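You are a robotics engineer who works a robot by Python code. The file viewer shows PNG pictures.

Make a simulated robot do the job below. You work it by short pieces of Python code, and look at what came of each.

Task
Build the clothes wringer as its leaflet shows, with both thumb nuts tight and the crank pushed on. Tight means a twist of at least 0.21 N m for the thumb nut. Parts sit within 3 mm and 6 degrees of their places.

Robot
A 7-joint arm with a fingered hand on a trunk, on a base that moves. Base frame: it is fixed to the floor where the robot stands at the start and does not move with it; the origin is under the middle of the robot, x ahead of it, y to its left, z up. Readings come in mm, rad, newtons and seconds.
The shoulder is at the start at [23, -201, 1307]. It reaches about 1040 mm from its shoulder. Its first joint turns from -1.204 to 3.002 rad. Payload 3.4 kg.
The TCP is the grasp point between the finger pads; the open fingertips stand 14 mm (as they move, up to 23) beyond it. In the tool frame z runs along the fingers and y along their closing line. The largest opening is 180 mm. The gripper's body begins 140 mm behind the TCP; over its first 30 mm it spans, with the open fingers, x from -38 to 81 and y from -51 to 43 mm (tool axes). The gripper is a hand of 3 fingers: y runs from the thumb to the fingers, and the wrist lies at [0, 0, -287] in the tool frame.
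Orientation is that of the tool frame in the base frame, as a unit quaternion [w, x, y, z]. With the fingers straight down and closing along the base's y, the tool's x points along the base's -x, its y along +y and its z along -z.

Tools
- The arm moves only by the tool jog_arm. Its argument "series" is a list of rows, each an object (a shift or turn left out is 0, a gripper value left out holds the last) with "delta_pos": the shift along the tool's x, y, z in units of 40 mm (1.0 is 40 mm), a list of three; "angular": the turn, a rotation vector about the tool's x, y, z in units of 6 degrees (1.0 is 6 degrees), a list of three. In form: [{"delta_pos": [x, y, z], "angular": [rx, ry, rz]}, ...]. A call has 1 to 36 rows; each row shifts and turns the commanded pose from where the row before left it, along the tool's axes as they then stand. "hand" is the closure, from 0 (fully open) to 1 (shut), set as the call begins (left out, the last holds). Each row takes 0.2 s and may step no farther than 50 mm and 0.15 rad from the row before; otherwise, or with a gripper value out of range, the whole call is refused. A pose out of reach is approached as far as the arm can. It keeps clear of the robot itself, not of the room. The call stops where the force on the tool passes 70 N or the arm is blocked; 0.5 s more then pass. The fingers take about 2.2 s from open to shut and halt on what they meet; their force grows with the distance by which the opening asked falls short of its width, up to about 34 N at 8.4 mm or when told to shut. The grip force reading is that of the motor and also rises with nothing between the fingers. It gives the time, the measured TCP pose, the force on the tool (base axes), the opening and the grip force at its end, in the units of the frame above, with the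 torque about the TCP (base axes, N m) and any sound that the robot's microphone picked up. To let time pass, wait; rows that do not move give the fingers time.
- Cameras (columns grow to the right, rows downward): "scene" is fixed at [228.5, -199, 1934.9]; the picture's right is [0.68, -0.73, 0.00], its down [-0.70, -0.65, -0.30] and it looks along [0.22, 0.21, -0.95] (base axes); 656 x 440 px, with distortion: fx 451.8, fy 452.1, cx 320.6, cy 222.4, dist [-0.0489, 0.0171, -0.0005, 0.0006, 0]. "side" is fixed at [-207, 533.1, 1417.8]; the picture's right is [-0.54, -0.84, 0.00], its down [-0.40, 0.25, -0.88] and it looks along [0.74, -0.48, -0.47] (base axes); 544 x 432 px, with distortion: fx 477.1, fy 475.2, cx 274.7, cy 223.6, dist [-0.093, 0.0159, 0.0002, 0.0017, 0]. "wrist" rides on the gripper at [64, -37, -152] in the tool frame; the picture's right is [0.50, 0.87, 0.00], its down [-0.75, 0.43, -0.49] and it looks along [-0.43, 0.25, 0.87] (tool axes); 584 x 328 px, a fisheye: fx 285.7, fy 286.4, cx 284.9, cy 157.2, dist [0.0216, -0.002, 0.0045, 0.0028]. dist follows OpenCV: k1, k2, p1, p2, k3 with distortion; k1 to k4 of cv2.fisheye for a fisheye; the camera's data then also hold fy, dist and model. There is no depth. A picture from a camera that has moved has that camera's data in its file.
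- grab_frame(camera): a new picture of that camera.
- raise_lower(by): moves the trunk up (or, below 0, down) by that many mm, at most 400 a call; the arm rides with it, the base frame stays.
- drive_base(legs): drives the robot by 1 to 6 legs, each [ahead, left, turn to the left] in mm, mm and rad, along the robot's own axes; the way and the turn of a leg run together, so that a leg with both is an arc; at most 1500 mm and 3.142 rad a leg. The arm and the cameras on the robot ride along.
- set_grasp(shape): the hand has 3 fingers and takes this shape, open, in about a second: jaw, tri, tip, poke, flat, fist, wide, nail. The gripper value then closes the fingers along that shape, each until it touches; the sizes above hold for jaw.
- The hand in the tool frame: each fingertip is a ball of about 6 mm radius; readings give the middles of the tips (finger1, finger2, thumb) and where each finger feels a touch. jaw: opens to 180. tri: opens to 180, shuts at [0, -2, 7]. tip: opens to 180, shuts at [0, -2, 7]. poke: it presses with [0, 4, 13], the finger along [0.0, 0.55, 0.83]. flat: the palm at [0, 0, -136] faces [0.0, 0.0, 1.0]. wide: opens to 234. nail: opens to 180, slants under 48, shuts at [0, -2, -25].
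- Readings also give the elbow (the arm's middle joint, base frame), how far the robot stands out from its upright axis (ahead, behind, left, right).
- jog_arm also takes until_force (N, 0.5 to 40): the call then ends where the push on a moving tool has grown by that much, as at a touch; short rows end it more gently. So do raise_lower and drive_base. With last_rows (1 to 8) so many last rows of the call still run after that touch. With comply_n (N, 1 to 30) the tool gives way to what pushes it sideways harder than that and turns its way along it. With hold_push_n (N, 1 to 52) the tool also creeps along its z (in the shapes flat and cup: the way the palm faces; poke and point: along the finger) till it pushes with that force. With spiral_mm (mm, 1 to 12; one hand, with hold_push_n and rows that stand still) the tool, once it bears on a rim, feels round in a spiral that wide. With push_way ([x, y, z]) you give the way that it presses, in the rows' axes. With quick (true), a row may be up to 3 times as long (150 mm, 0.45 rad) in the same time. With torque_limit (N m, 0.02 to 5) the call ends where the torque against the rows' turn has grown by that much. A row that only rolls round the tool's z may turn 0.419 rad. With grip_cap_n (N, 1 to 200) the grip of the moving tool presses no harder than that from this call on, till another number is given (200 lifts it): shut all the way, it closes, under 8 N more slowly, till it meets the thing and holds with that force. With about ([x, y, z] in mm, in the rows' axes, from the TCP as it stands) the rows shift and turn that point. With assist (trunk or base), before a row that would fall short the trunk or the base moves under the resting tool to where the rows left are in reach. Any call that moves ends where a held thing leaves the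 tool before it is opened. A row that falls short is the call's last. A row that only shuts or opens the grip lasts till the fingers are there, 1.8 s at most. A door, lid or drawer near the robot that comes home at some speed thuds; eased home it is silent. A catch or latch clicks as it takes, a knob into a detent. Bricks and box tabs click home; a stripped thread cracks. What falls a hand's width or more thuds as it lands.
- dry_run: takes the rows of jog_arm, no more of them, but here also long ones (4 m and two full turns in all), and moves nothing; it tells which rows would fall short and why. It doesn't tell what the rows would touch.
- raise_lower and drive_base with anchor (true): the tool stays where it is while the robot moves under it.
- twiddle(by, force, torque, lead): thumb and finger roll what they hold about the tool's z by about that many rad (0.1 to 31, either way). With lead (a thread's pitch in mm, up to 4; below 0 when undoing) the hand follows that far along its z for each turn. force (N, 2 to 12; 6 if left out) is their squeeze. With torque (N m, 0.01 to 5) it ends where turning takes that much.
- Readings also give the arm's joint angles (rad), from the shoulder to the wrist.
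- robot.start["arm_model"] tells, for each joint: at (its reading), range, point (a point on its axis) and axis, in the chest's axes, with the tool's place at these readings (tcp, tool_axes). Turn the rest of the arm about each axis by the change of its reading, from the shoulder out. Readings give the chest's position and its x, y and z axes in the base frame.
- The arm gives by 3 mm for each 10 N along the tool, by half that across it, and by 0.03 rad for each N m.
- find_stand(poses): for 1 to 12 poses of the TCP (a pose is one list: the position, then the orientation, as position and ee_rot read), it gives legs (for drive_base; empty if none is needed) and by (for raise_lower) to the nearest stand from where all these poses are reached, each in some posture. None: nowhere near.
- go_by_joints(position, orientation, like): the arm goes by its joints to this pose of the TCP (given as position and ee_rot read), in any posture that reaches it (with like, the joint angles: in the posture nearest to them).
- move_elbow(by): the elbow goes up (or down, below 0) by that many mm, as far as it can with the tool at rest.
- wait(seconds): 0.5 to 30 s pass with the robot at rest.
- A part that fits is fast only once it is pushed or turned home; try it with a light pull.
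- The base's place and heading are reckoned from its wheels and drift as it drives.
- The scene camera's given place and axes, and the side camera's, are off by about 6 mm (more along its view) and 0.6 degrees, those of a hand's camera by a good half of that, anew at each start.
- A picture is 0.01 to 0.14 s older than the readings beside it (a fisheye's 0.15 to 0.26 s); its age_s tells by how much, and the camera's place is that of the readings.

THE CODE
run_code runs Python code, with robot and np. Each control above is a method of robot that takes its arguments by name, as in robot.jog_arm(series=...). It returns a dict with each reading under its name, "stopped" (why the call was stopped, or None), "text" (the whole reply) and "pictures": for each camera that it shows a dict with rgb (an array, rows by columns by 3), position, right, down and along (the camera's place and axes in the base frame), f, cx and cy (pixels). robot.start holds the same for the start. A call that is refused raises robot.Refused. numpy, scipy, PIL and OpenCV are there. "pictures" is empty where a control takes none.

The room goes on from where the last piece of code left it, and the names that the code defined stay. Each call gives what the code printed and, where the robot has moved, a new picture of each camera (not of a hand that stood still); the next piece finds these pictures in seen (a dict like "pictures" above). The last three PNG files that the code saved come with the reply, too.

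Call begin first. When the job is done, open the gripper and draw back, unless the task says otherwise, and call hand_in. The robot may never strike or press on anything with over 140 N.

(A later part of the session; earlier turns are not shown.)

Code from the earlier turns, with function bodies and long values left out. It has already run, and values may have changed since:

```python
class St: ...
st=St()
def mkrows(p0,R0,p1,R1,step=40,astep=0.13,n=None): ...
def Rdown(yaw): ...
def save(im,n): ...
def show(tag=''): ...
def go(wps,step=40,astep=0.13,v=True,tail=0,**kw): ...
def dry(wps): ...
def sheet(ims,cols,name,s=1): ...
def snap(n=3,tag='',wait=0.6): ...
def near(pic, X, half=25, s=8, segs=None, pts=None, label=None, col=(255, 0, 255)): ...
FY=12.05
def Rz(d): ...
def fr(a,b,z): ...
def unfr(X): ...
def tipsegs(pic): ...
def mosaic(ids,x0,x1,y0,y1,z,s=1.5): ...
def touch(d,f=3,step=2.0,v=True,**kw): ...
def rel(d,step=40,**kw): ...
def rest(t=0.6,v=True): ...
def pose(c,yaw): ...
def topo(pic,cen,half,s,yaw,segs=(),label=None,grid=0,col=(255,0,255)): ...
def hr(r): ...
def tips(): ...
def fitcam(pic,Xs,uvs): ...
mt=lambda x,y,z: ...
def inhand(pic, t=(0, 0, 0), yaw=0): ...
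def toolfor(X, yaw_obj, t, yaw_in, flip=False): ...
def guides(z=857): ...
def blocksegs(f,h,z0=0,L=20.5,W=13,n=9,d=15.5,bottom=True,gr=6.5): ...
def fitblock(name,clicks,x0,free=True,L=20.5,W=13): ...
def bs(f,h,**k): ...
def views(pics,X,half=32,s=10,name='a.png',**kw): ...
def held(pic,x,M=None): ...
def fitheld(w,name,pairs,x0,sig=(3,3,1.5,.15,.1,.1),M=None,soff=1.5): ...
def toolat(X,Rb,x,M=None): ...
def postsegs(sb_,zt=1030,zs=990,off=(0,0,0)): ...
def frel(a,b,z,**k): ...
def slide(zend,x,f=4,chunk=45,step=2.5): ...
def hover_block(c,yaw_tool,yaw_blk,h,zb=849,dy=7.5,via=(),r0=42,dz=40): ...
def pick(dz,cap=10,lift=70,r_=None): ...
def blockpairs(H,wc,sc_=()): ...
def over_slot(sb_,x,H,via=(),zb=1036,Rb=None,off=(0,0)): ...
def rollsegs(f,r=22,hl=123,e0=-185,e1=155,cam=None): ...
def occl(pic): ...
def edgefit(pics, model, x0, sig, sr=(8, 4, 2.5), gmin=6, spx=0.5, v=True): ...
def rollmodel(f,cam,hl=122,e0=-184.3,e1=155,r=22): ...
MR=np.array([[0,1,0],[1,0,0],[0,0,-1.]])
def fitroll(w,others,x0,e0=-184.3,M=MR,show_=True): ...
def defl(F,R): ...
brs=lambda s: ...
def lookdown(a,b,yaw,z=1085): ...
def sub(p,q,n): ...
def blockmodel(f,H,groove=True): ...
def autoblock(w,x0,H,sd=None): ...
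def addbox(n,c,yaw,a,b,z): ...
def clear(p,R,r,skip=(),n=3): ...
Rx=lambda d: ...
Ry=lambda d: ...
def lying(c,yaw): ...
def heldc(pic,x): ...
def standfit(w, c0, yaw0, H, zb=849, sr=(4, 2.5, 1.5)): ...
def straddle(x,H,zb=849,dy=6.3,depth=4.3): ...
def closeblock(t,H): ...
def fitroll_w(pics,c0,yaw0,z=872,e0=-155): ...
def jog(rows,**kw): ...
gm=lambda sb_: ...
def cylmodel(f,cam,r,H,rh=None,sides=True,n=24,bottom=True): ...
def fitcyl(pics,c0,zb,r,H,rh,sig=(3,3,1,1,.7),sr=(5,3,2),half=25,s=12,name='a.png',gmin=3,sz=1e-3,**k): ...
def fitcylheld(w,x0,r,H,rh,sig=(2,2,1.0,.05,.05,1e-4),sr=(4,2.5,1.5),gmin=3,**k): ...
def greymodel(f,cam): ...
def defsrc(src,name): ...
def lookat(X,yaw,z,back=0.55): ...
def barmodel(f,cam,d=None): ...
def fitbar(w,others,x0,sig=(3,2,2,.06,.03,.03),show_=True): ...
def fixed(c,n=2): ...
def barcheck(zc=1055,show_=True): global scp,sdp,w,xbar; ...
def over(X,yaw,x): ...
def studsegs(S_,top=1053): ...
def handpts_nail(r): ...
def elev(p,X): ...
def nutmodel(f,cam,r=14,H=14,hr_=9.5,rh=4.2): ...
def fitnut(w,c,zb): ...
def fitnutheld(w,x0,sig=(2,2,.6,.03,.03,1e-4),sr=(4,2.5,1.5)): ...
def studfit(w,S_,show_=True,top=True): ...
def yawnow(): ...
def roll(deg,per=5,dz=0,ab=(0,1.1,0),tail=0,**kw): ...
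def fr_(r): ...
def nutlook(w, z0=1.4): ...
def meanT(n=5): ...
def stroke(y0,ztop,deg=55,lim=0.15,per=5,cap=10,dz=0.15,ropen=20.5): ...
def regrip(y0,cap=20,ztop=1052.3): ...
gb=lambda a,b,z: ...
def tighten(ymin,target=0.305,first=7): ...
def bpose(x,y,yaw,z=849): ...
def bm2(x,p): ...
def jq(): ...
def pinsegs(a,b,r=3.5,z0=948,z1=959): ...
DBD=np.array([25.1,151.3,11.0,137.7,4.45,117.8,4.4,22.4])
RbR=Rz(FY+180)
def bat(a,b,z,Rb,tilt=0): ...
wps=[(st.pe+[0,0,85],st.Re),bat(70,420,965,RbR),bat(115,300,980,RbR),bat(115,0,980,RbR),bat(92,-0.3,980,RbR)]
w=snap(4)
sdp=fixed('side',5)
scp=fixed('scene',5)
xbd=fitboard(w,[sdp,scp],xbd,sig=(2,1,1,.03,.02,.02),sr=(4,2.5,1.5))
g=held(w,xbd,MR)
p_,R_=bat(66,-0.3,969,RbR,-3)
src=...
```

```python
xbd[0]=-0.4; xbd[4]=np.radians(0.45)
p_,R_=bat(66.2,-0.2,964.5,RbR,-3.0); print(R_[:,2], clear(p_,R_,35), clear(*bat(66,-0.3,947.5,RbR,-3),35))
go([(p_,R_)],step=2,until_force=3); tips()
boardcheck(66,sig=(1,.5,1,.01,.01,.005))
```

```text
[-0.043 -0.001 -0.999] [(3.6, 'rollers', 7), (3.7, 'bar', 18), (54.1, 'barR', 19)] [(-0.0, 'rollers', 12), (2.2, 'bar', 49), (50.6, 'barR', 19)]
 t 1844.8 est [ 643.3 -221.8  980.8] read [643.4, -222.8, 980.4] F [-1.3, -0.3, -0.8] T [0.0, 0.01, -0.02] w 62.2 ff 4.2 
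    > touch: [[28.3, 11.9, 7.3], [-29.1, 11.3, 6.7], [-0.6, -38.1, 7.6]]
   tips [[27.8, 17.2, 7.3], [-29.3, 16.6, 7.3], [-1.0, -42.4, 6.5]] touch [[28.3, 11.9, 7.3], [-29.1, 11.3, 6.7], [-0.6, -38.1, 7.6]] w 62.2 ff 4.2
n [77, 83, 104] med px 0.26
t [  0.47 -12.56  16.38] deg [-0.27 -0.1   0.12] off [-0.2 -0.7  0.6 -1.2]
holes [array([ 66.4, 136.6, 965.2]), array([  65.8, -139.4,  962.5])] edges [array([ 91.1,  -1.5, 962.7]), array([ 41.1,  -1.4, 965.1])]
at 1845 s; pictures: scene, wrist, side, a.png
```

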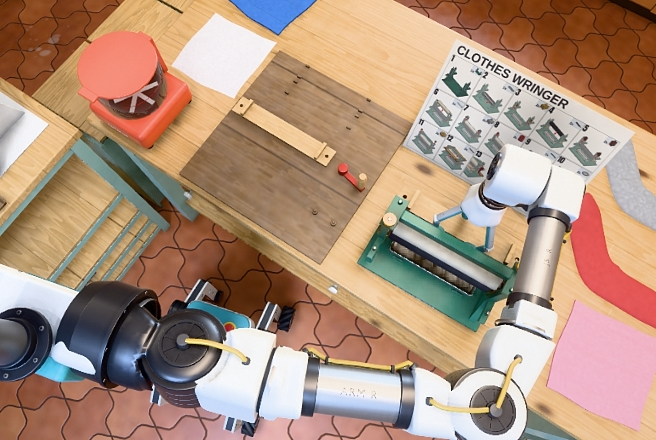

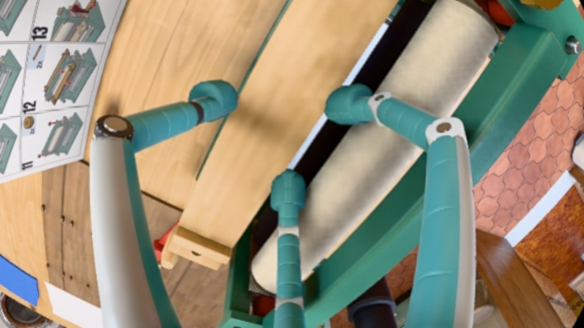

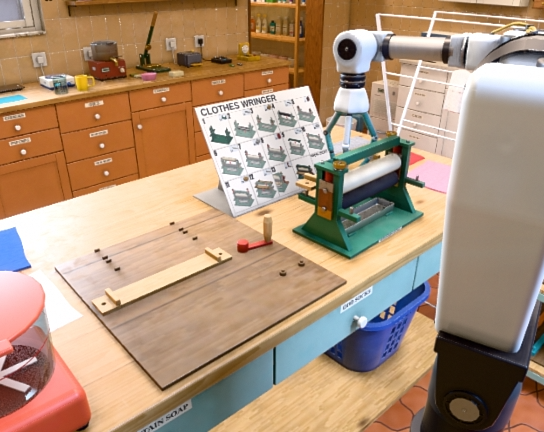

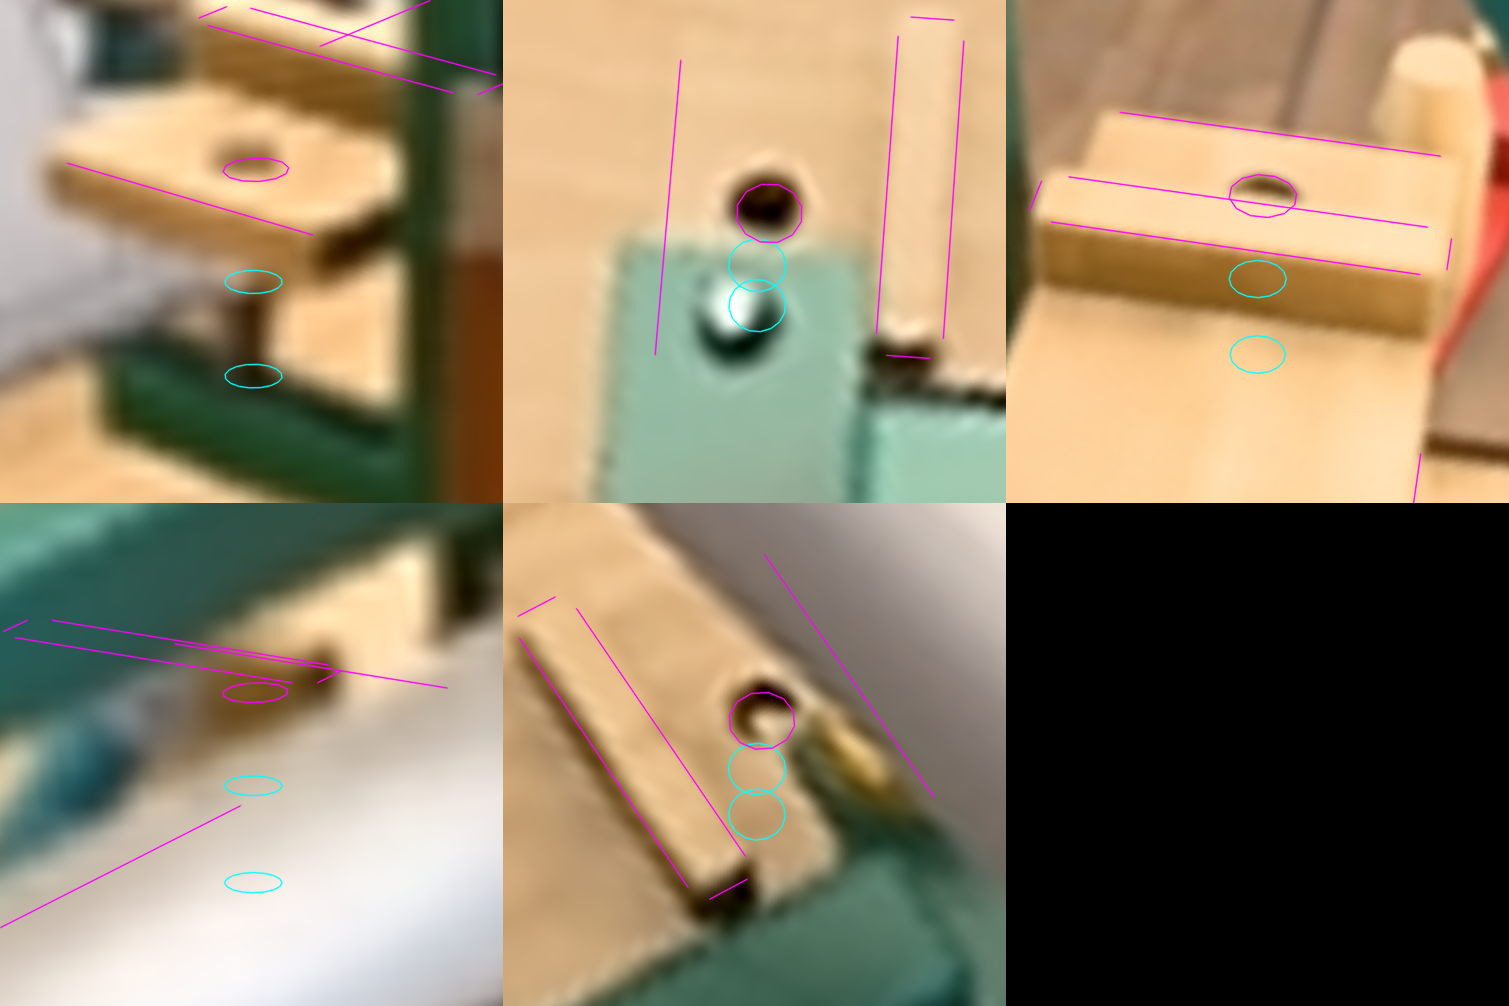

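```python
frel(0,0.8,0)
r=touch([0,0,-9],2.5,1.0); tips()
boardcheck(66,sig=(1.5,1,1.5,.03,.03,.01),zc=958)
```

```text
t 1846.0 est [ 643.2 -221.1  981. ] read [643.5, -221.6, 981.7] F [1.1, 0.3, -0.9] T [-0.02, 0.02, 0.03] w 62.2 ff 4.8 
    > touch: [[28.1, 11.6, 7.1], [-28.8, 11.8, 7.7], [-0.3, -38.4, 7.0]]
touch t 1848.2 est [ 643.1 -221.1  971.8] read [642.5, -221.2, 971.0] F [1.3, 0.1, -1.4] T [-0.02, 0.03, -0.01] w 62.2 ff 5.0 
    > touch: [[28.5, 11.7, 6.9], [-28.6, 11.8, 7.2], [0.3, -37.8, 7.3]]
   tips [[27.8, 17.2, 7.3], [-29.3, 16.6, 7.3], [-1.0, -42.4, 6.5]] touch [[28.5, 11.7, 6.9], [-28.6, 11.8, 7.2], [0.3, -37.8, 7.3]] w 62.2 ff 5.0
n [76, 95, 107] med px 0.26
t [  0.41 -12.62  16.46] deg [-0.02  0.06 -0.07] off [-0.2 -0.2  0.7 -0.9]
holes [array([ 65.9, 137.3, 955.8]), array([  66.2, -138.7,  953.8])] edges [array([ 91.1,  -0.7, 953.7]), array([ 41.1,  -0.8, 955.9])]
at 1849 s; pictures: scene, wrist, side, a.png
```

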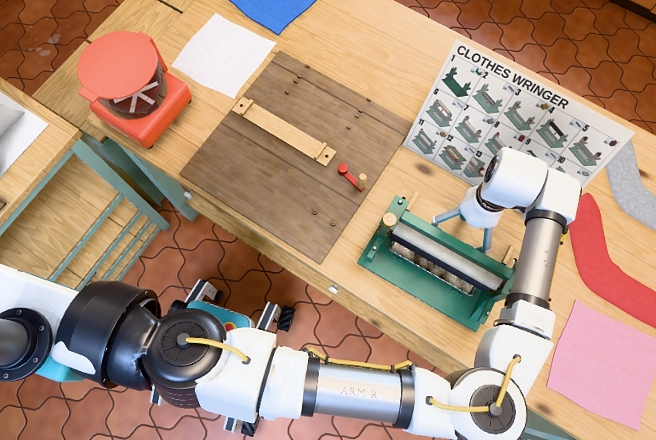

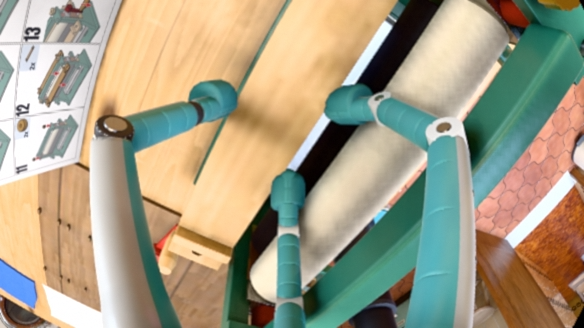

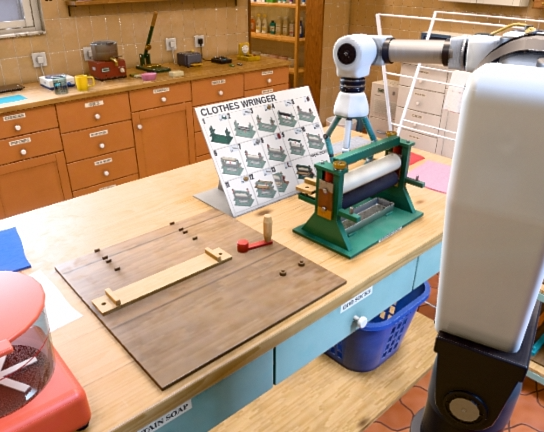

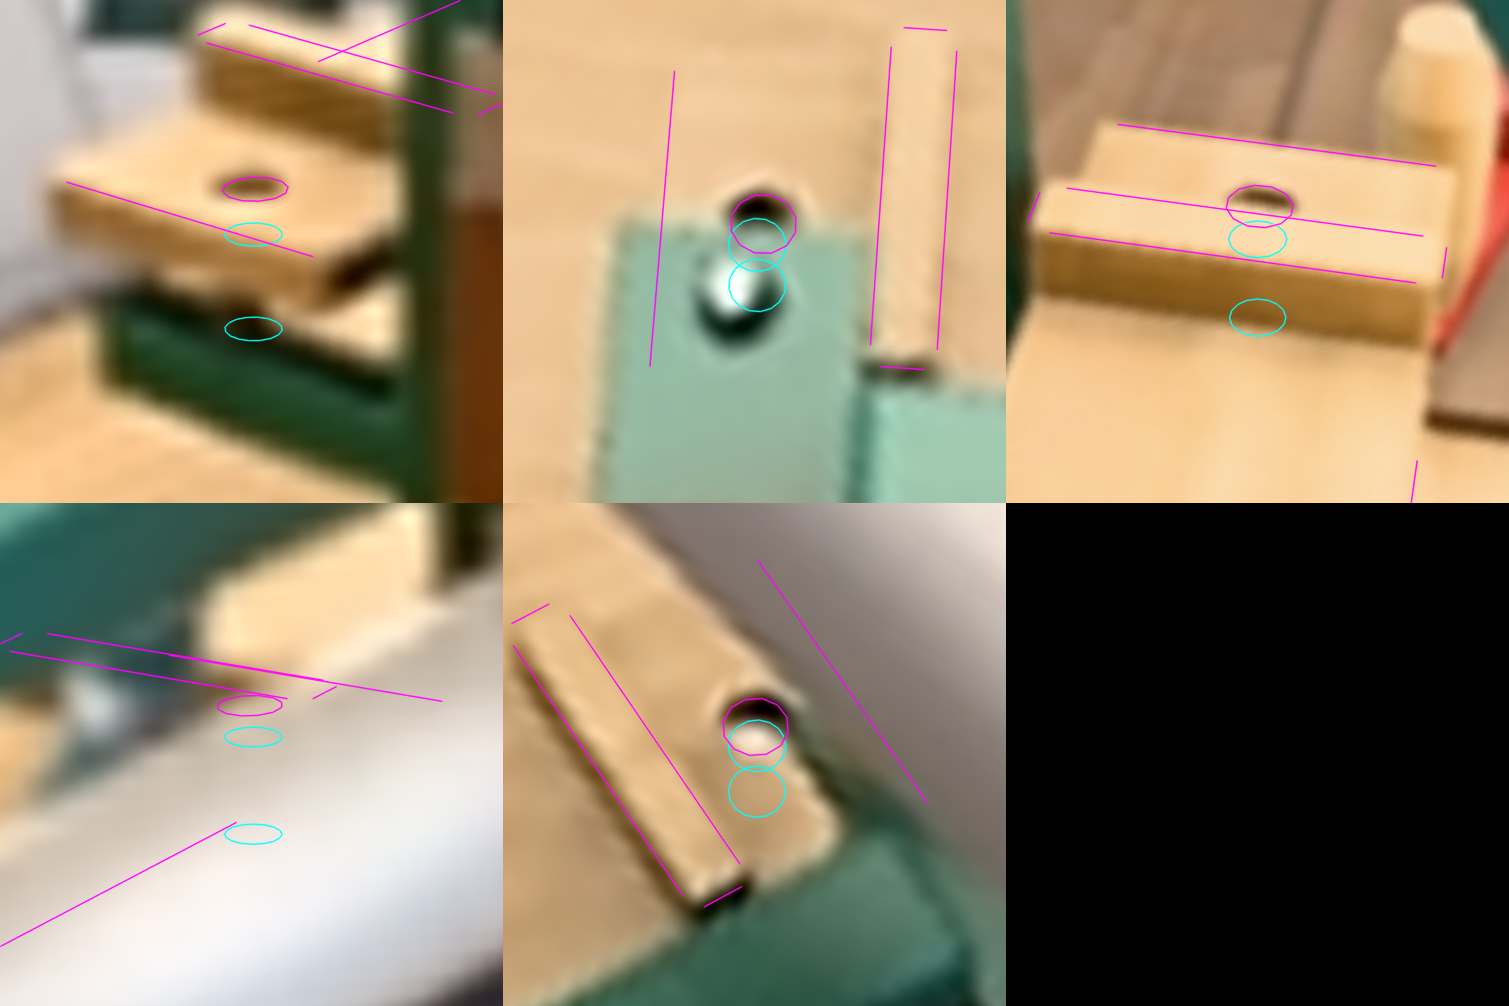

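```python
r=touch([0,0,-9],2.5,1.0); tips()
boardcheck(66,sig=(1.5,1,1.5,.03,.03,.01),zc=955)
```

```text
touch t 1850.9 est [ 643.  -220.8  967.1] read [642.9, -220.4, 967.1] F [1.8, -0.2, 0.9] T [-0.1, 0.05, 0.1] w 61.8 ff 5.0 STOP:stopped in row 8: the force on the tool changed by as much as was asked; the commanded pose now lies on the row's line, as far along as the tool got
    > touch: [[27.8, 12.2, 7.2], [-28.5, 12.0, 6.6], [0.3, -37.6, 6.8]]
   tips [[27.5, 16.5, 7.5], [-29.1, 16.1, 6.4], [-1.0, -42.4, 6.5]] touch [[27.8, 12.2, 7.2], [-28.5, 12.0, 6.6], [0.3, -37.6, 6.8]] w 61.8 ff 5.0
n [74, 88, 107] med px 0.43
t [ -0.53 -13.22  15.36] deg [-0.21  0.27 -0.25] off [-0.5 -1.1  0.4 -0.8]
holes [array([ 66.2, 138.6, 951.7]), array([  67.2, -137.4,  950.7])] edges [array([ 91.7,   0.7, 950.1]), array([ 41.7,   0.5, 952.3])]
at 1852 s; pictures: scene, wrist, side, a.png
```

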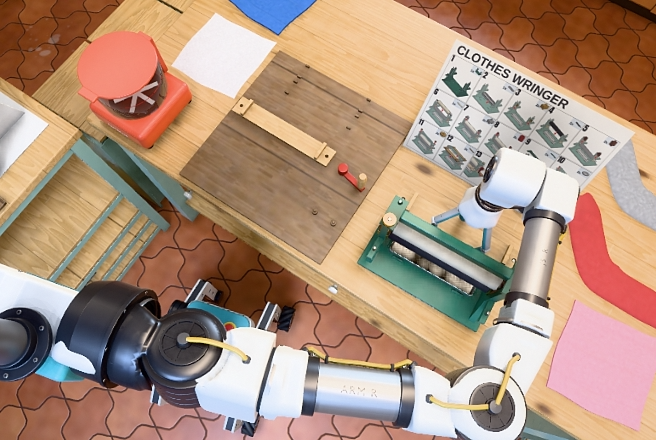

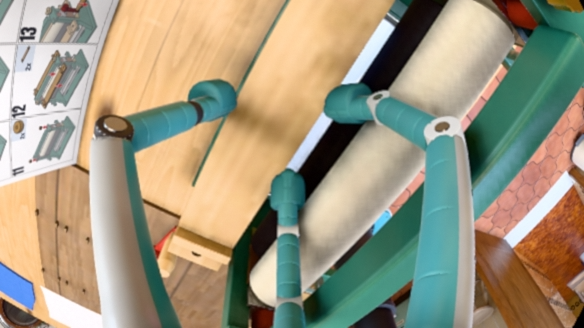

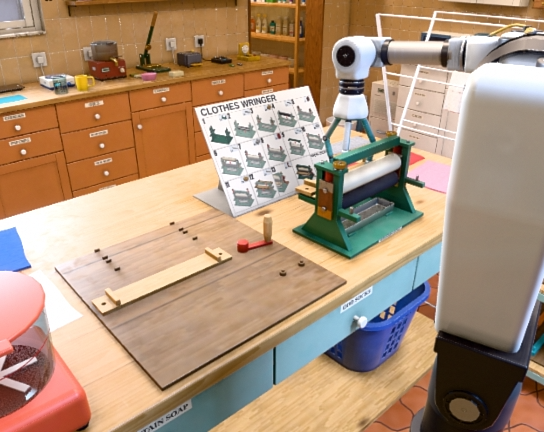

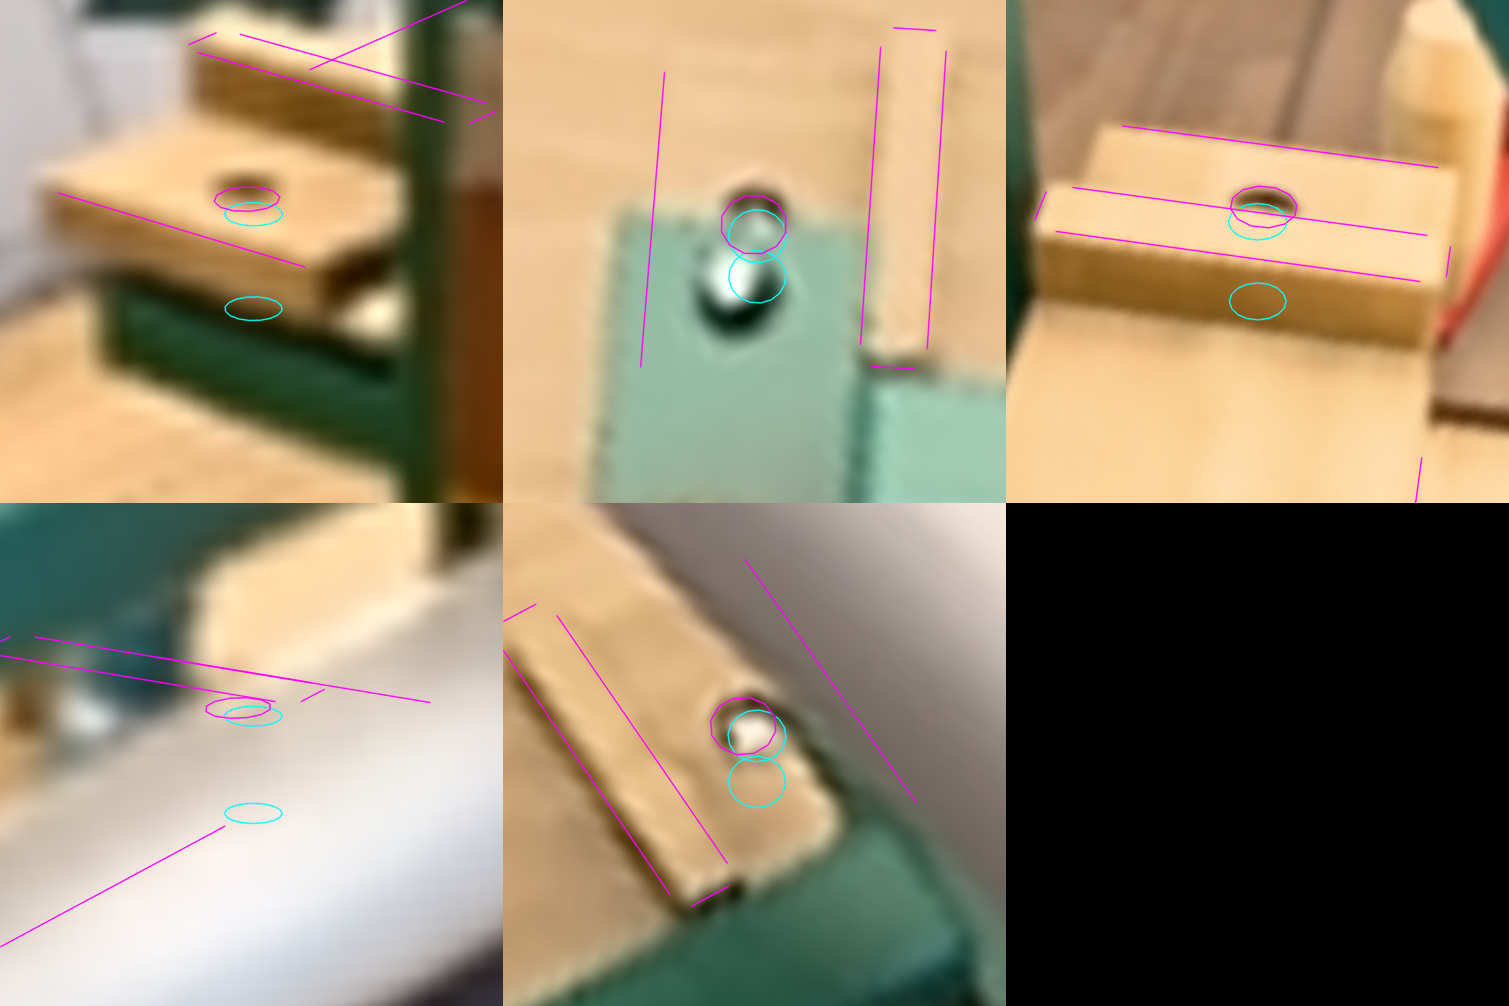

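```python
frel(0,0,1.5)
r=jog(mkrows(st.pe,st.Re,st.pe+Rz(FY)@np.array([1.5,0,0]),st.Re,n=3),hand=hr(41)); show(); tips()
rest(0.7); tips()
```

```text
t 1852.1 est [ 642.8 -221.1  969.1] read [642.6, -221.6, 969.5] F [0.7, -0.1, -1.9] T [-0.01, 0.06, 0.0] w 63.5 ff 4.8 
    > touch: [[27.3, 12.3, 7.0], [-28.7, 11.9, 6.9], [0.0, -38.2, 6.9]]
 t 1853.6 est [ 644.2 -220.5  969.5] read [644.0, -219.8, 970.3] F [0.5, 1.9, -0.3] T [-0.05, -0.01, 0.04] w 71.0 ff 0.1 
    > touch: [[54.7, 37.7, -22.2], -, -]
   tips [[36.6, 21.5, 7.6], [-34.6, 19.8, 7.2], [-1.0, -42.4, 6.5]] touch [[54.7, 37.7, -22.2], None, None] w 71.0 ff 0.1
rest t 1854.3 est [ 644.2 -220.5  969.5] read [644.1, -219.7, 970.4] F [0.9, -0.4, 0.5] T [0.02, 0.0, -0.01] w 71.1 ff 0.1 
    > touch: [[50.4, 35.7, -15.8], -, -]
   tips [[36.7, 20.7, 7.4], [-34.6, 19.8, 7.2], [-1.0, -42.4, 6.5]] touch [[50.4, 35.7, -15.8], None, None] w 71.1 ff 0.1
at 1854 s; pictures: scene, wrist, side
```

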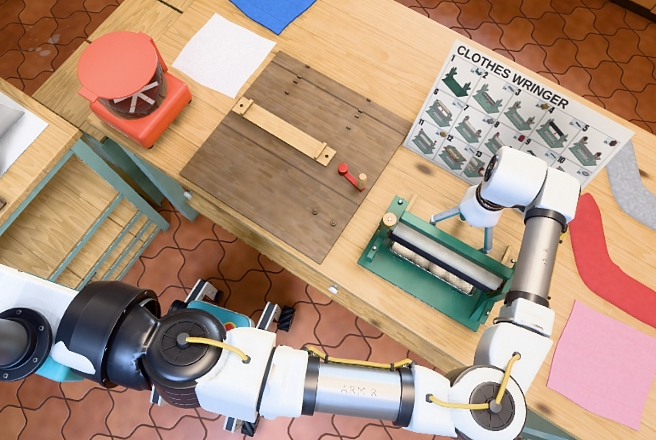

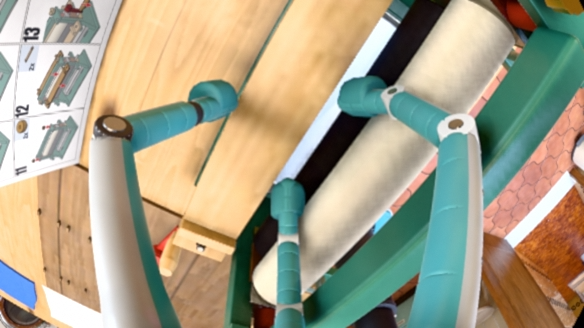

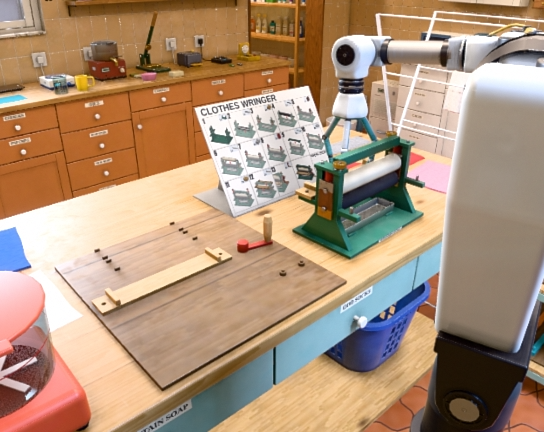

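```python
R_=st.Re.copy();p_=st.pe.copy();A_=Rz(FY)@np.array([1.,0,0])
go([(p_+A_*1+[0,0,5],R_),(p_+A_*6+[0,0,12],R_),(p_+A_*20+[0,0,35],R_)],step=2,until_force=4); tips()
go([(fr(95,-20,1090),Rdown(102))],step=20)
w=snap(3);sdp=fixed('side',6);scp=fixed('scene',6)
src='''
def seatfit(pics,a,x0=None):
    def ff(x):
        R=Rz(FY)@ex(x[3:6]);o=fr(a+x[0],x[1],946.5+x[2]);return lambda a,b,z:o+R@np.array([a,b,z],float)
    x=edgefit(pics,lambda x,p:boardmodel(ff(x),p['position'],DBD),np.zeros(6) if x0 is None else x0,[2,2,3,.02,.05,.01],sr=(4,2.5,1.5),gmin=4,spx=0.3)
    g=ff(x);print('seat',x[:3].round(2),np.degrees(x[3:]).round(2),[unfr(g(0,b,0)).round(1) for b in(-138,138)]);return g
'''
defsrc(src,'seatfit')
g=seatfit([w,sdp,scp],66)
sheet([near(p_,fr(66,sb_*138,955),34,7.4) for p_,sb_ in((sdp,1),(scp,1),(w,1),(w,-1),(scp,-1))],3,'a.png')
```

```text
t 1859.2 est [ 663.7 -216.5 1004.5] read [663.3, -217.2, 1004.6] F [0.6, -0.1, 0.7] T [0.0, 0.01, -0.02] w 70.4 ff 0.1 
   tips [[35.9, 20.9, 6.1], [-36.1, 21.5, 8.5], [-1.0, -42.4, 6.5]] touch None w 70.4 ff 0.1
 t 1860.7 est [ 686.8 -232.1 1089.9] read [685.9, -233.2, 1089.4] F [0.6, -0.5, -0.5] T [0.01, -0.03, 0.0] w 70.4 ff 0.0 
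n [104, 87, 95] med px 0.3
seat [ 2.65 -0.63 -3.89] [ 0.43 -1.    0.2 ] [array([  69.1, -138.6,  941.6]), array([ 68.2, 137.4, 943.7])]
at 1861 s; pictures: scene, wrist, side, a.png
```

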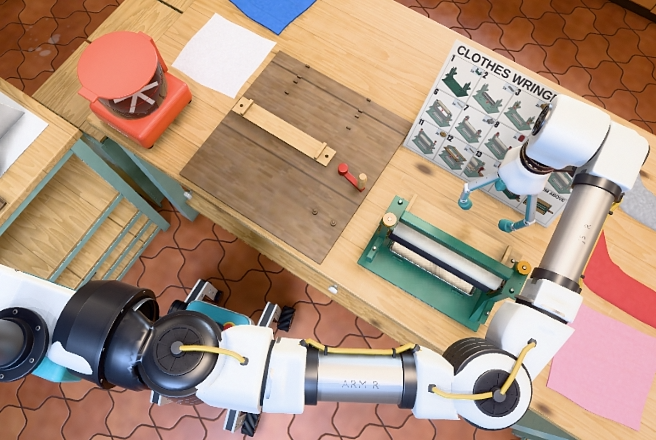

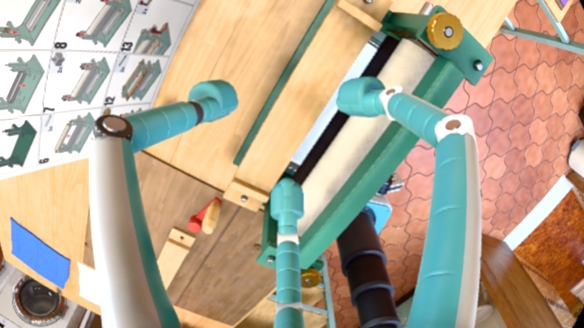

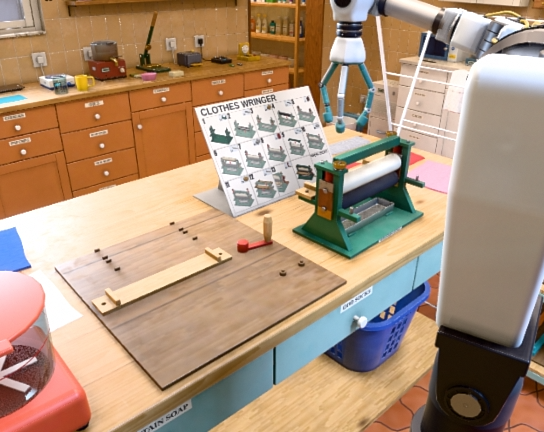

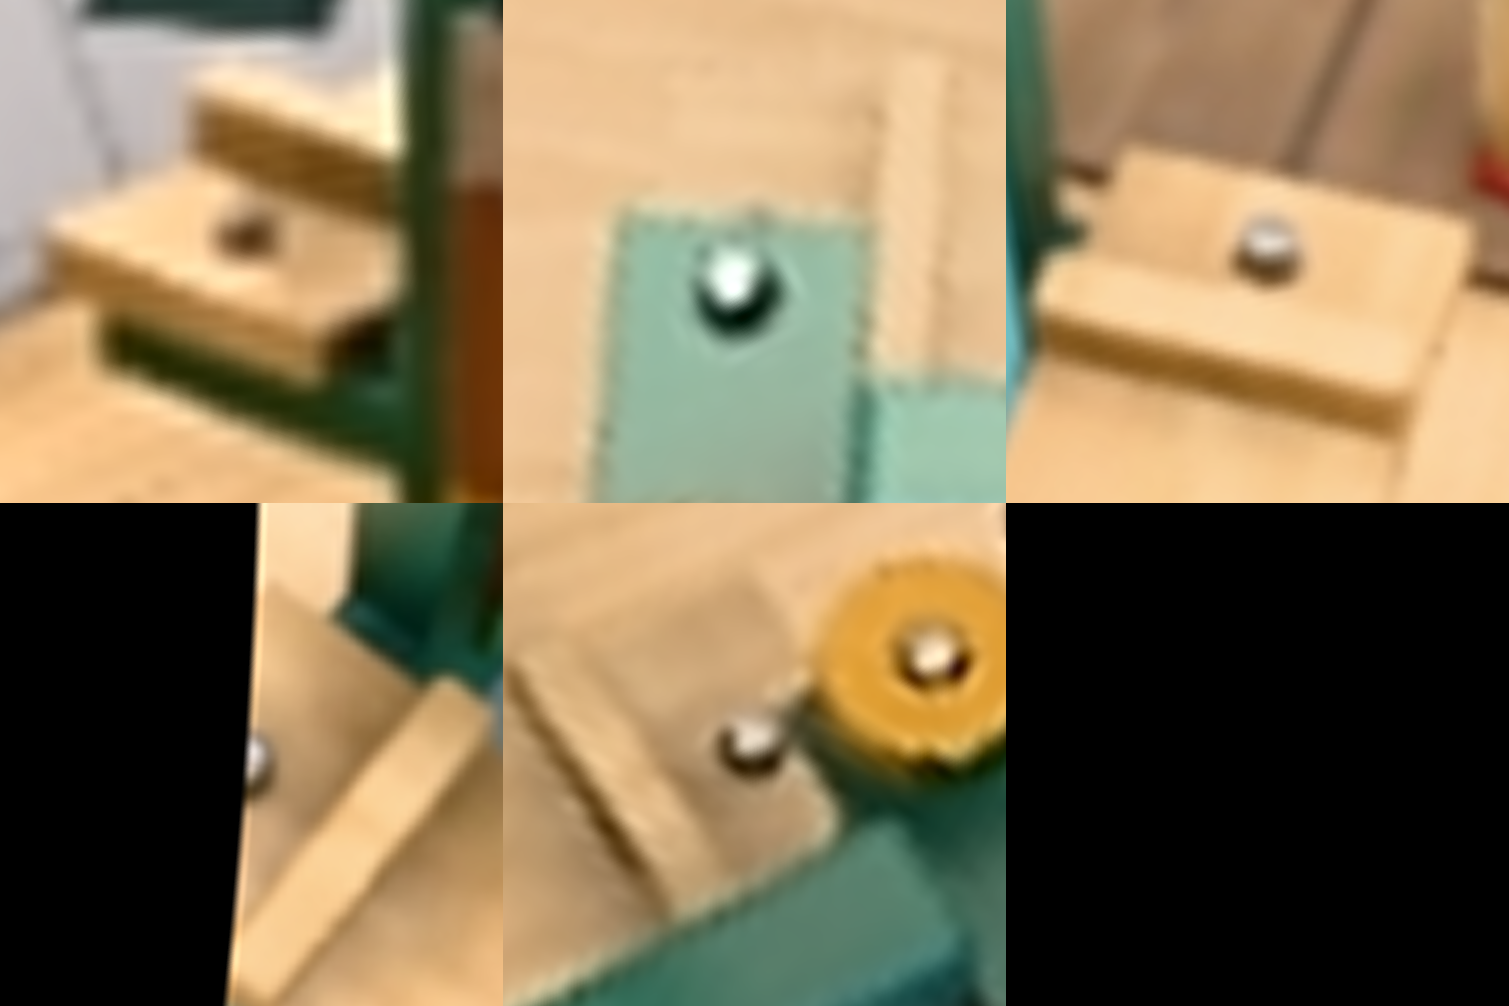

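```python
f2=bpose(599,284,9.8);pg=f2(12.0,0,0)
wps=[(fr(80,60,1120),Rdown(130)),(np.array([590,100,1080.]),Rdown(200)),(np.array([600,330,1000.]),Rdown(250)),(np.array([pg[0],pg[1]+60,980.]),Rdown(279.8))]
print(dry(wps)); go(wps,hand=hr(46)); jq()
wr1=snap(3)
go([(np.array([pg[0],pg[1],890.]),Rdown(279.8))],step=20); jq()
wr2=snap(3)
def bm1(x,p): return boardmodel(bpose(*x[0:3],z=849+x[3]),p['position'],DBD)
xb_=edgefit([wr1,wr2],bm1,[599,284,9.8,0],[4,3,1,1],sr=(10,6,3,1.5),gmin=4);print(xb_)
xb2_=edgefit([wr2],bm1,xb_,[2,2,1,.01],sr=(3,1.5),gmin=4);print(xb2_)
f2=bpose(*xb2_[:3])
save(np.vstack([topo(p_,f2(0,0,11),(170,50),4,10,bm1(xb2_,p_)) for p_ in (wr1,wr2)]),'a.png')
```

```text
every row is in reach
fingertips at the last pose, as now bent (base frame): [[625.0, 385.0, 973.0], [637.0, 314.0, 972.0], [569.0, 339.0, 973.0]]
 t 1867.0 est [611.  346.4 980.9] read [611.0, 346.5, 981.0] F [-0.6, -0.3, -0.4] T [-0.01, 0.01, -0.01] w 79.7 ff 0.0 
   q [ 1.43  0.35 -1.37  1.07 -1.77  1.64 -2.17] elbow [491.2, 10.5, 1255.9] chest z 1304.2
 t 1869.3 est [610.8 286.6 889.5] read [610.5, 287.2, 888.9] F [0.0, -0.3, -0.1] T [0.0, -0.02, -0.02] w 79.7 ff 0.0 
   q [ 1.3   0.49 -1.41  1.2  -1.82  1.5  -2.17] elbow [491.1, -50.1, 1210.0] chest z 1305.5
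n [120, 91] med px 0.21
[600.005 285.347   9.691   0.707]
n [91] med px 0.18
[599.576 285.093   9.829   0.707]
at 1870 s; pictures: scene, wrist, side, a.png
```

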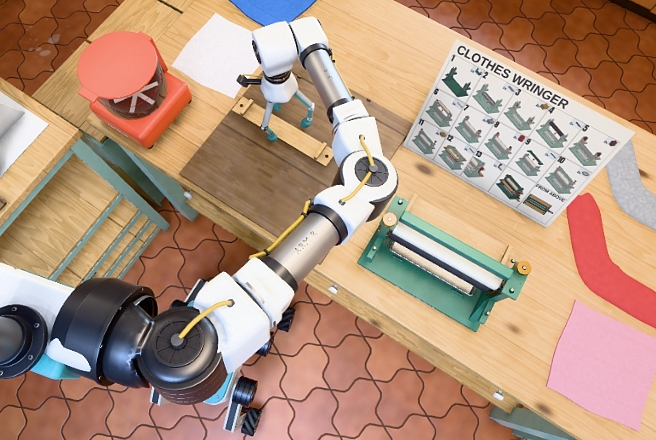

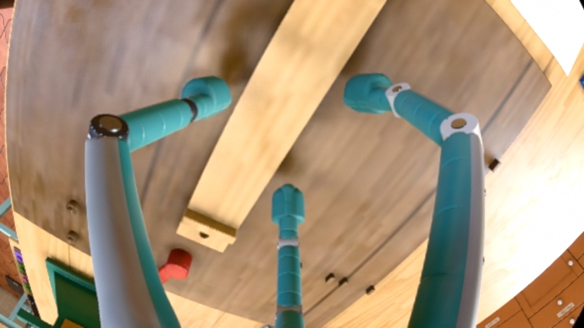

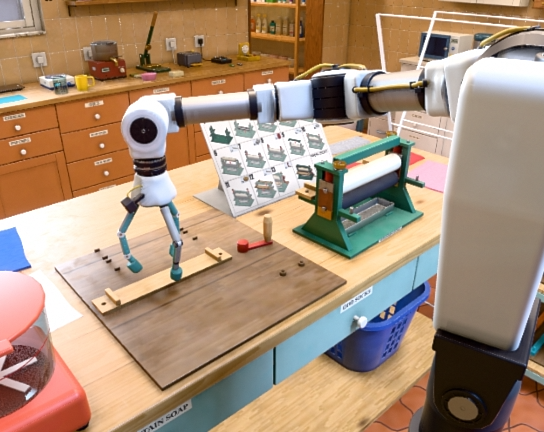

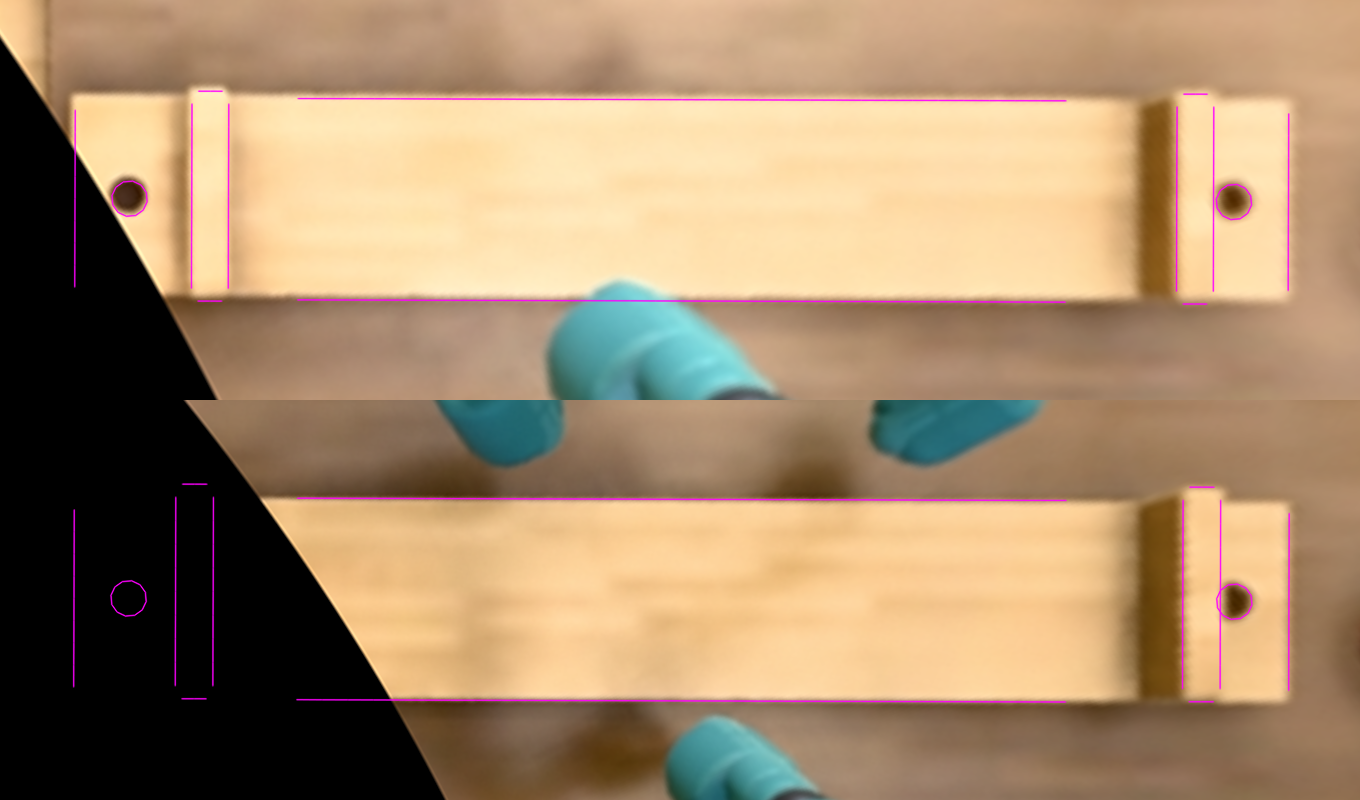

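```python
pg=f2(12.0,0,0);Rg=Rdown(270+xb2_[2])
go([(np.array([pg[0],pg[1],878]),Rg)],step=5)
r=touch([0,0,-17],3,1.5); tips()
rel([0,0,0.8],step=1)
r=jog([{}],hand=hr(39),grip_cap_n=5); tips(); rest(0.7); tips()
r=jog([{}],hand=hr(36.5),grip_cap_n=5); tips(); rest(1.5); tips()
```

```text
t 1870.9 est [611.3 287.  878. ] read [611.1, 286.9, 878.1] F [-0.7, 0.4, -0.5] T [0.02, 0.01, 0.0] w 79.7 ff 0.1 
touch t 1874.0 est [611.  287.1 862.9] read [610.7, 287.2, 862.9] F [-0.2, -0.4, 2.1] T [-0.01, 0.02, 0.01] w 79.8 ff 0.1 STOP:stopped in row 12: the force on the tool changed by as much as was asked; the commanded pose now lies on the row's line, as far along as the tool got
    > touch: [[43.0, 22.1, 15.1], [-41.5, 21.9, 15.3], -]
   tips [[39.8, 23.3, 6.8], [-39.8, 23.1, 7.6], [0.6, -46.2, 7.9]] touch [[43.0, 22.1, 15.1], [-41.5, 21.9, 15.3], None] w 79.8 ff 0.1
 t 1874.5 est [611.1 286.9 863. ] read [611.4, 286.6, 862.3] F [0.3, -0.4, -0.2] T [0.0, -0.01, 0.01] w 80.0 ff 0.1 
   tips [[30.7, 20.4, 7.4], [-30.5, 20.3, 6.8], [0.2, -40.0, 6.7]] touch [[30.5, 14.0, 6.6], [-30.3, 14.9, 7.8], [-0.4, -35.3, 6.5]] w 63.8 ff 1.4
rest t 1876.7 est [611.4 286.5 863.8] read [612.0, 285.3, 865.3] F [-0.3, -0.2, 0.2] T [0.01, -0.03, -0.04] w 66.3 ff 0.9 
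    > touch: [[31.8, 15.0, 7.0], [-31.7, 14.3, 6.7], [-0.2, -34.5, 7.5]]
   tips [[31.9, 20.2, 6.6], [-31.5, 20.1, 6.8], [0.2, -40.0, 6.7]] touch [[31.8, 15.0, 7.0], [-31.7, 14.3, 6.7], [-0.2, -34.5, 7.5]] w 66.3 ff 0.9
   tips [[29.9, 18.4, 7.3], [-29.6, 18.5, 7.1], [-0.5, -38.8, 7.2]] touch [[28.7, 14.6, 6.5], [-29.3, 15.0, 7.1], [0.2, -34.8, 7.0]] w 62.5 ff 4.9
rest t 1879.0 est [611.4 286.5 863.8] read [612.1, 285.4, 865.2] F [0.1, -0.7, -1.1] T [-0.04, -0.04, -0.01] w 61.8 ff 6.3 
    > touch: [[27.7, 14.5, 6.8], [-27.5, 15.6, 6.5], [0.4, -35.0, 6.9]]
   tips [[27.8, 19.0, 7.3], [-28.2, 19.0, 7.3], [-0.5, -38.8, 7.2]] touch [[27.7, 14.5, 6.8], [-27.5, 15.6, 6.5], [0.4, -35.0, 6.9]] w 61.8 ff 6.3
at 1879 s; pictures: scene, wrist, side
```

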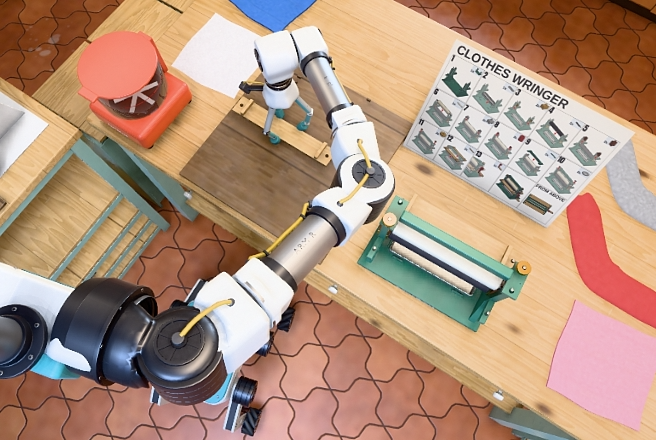

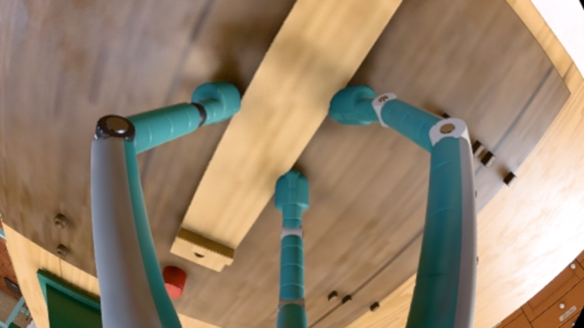

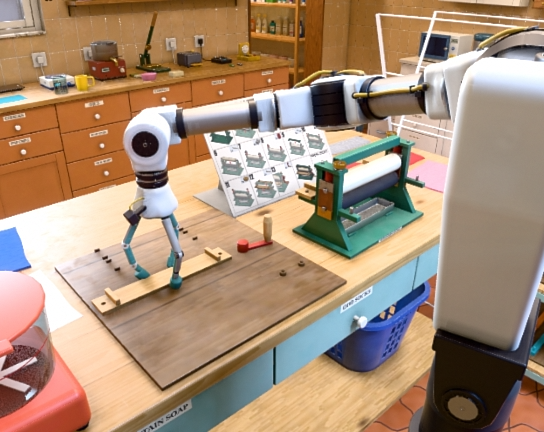

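```python
rel([0,0,12],step=2); tips(); rest(2.0); tips()
w=snap(3); sdp=fixed('side',5)
xbd=fitboard(w,[sdp],[0,-10.5,15.2,0,0,0],so=3.)
RbF=Rz(FY)
wps=[(st.pe+[0,0,85],st.Re),bat(0,420,970,RbF),bat(-100,310,982,RbF),bat(-100,0,982,RbF),bat(-90,-0.3,980,RbF)]
print(dry(wps+[bat(-66,-0.3,969,RbF,-4),bat(-66,-0.3,947,RbF,-4)]))
for b_ in (250,200,170,140,100,60): print(b_,clear(*bat(-100,b_,982,RbF),38))
```

```text
t 1880.6 est [611.5 286.5 876. ] read [612.0, 286.6, 876.4] F [-1.1, 1.0, -1.8] T [0.0, -0.03, -0.01] w 62.3 ff 5.1 
    > touch: [[28.1, 15.3, 5.7], [-28.2, 13.9, 6.0], [-0.2, -35.8, 6.9]]
   tips [[27.8, 18.9, 5.3], [-28.2, 19.0, 7.3], [-0.3, -40.5, 6.5]] touch [[28.1, 15.3, 5.7], [-28.2, 13.9, 6.0], [-0.2, -35.8, 6.9]] w 62.3 ff 5.1
rest t 1882.6 est [611.5 286.5 876. ] read [612.0, 286.6, 876.4] F [0.3, -0.8, -1.3] T [0.02, -0.01, -0.01] w 62.5 ff 5.1 
    > touch: [[28.0, 14.8, 6.6], [-27.6, 14.2, 7.0], [0.0, -35.7, 6.9]]
   tips [[27.8, 18.9, 5.3], [-28.6, 18.1, 7.5], [-0.3, -40.5, 6.5]] touch [[28.0, 14.8, 6.6], [-27.6, 14.2, 7.0], [0.0, -35.7, 6.9]] w 62.5 ff 5.1
n [76, 113] med px 0.23
t [  0.23 -10.85  16.42] deg [-0.55  0.    0.26] off [-3.6 -1.1  0.   0. ]
every row is in reach
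fingertips at the last pose, as now bent (base frame): [[547.0, -213.0, 960.0], [559.0, -268.0, 959.0], [496.0, -253.0, 955.0]]
250 [(41.6, 'barL', 46), (47.3, 'stud1-1', 49), (53.1, 'posts1', 46)]
200 [(16.9, 'barL', 43), (20.0, 'stud1-1', 46), (23.2, 'posts1', 42)]
170 [(16.9, 'barL', 43), (23.1, 'posts1', 41), (25.5, 'stud1-1', 45)]
140 [(29.9, 'barL', 39), (36.0, 'pin1-1', 30), (37.0, 'bar', 47)]
100 [(17.3, 'barL', 13), (22.9, 'posts1', 11), (23.2, 'stud1-1', 15)]
60 [(19.9, 'barL', 14), (24.9, 'stud1-1', 17), (29.7, 'posts1', 13)]
at 1883 s; pictures: scene, wrist, side, a.png
```

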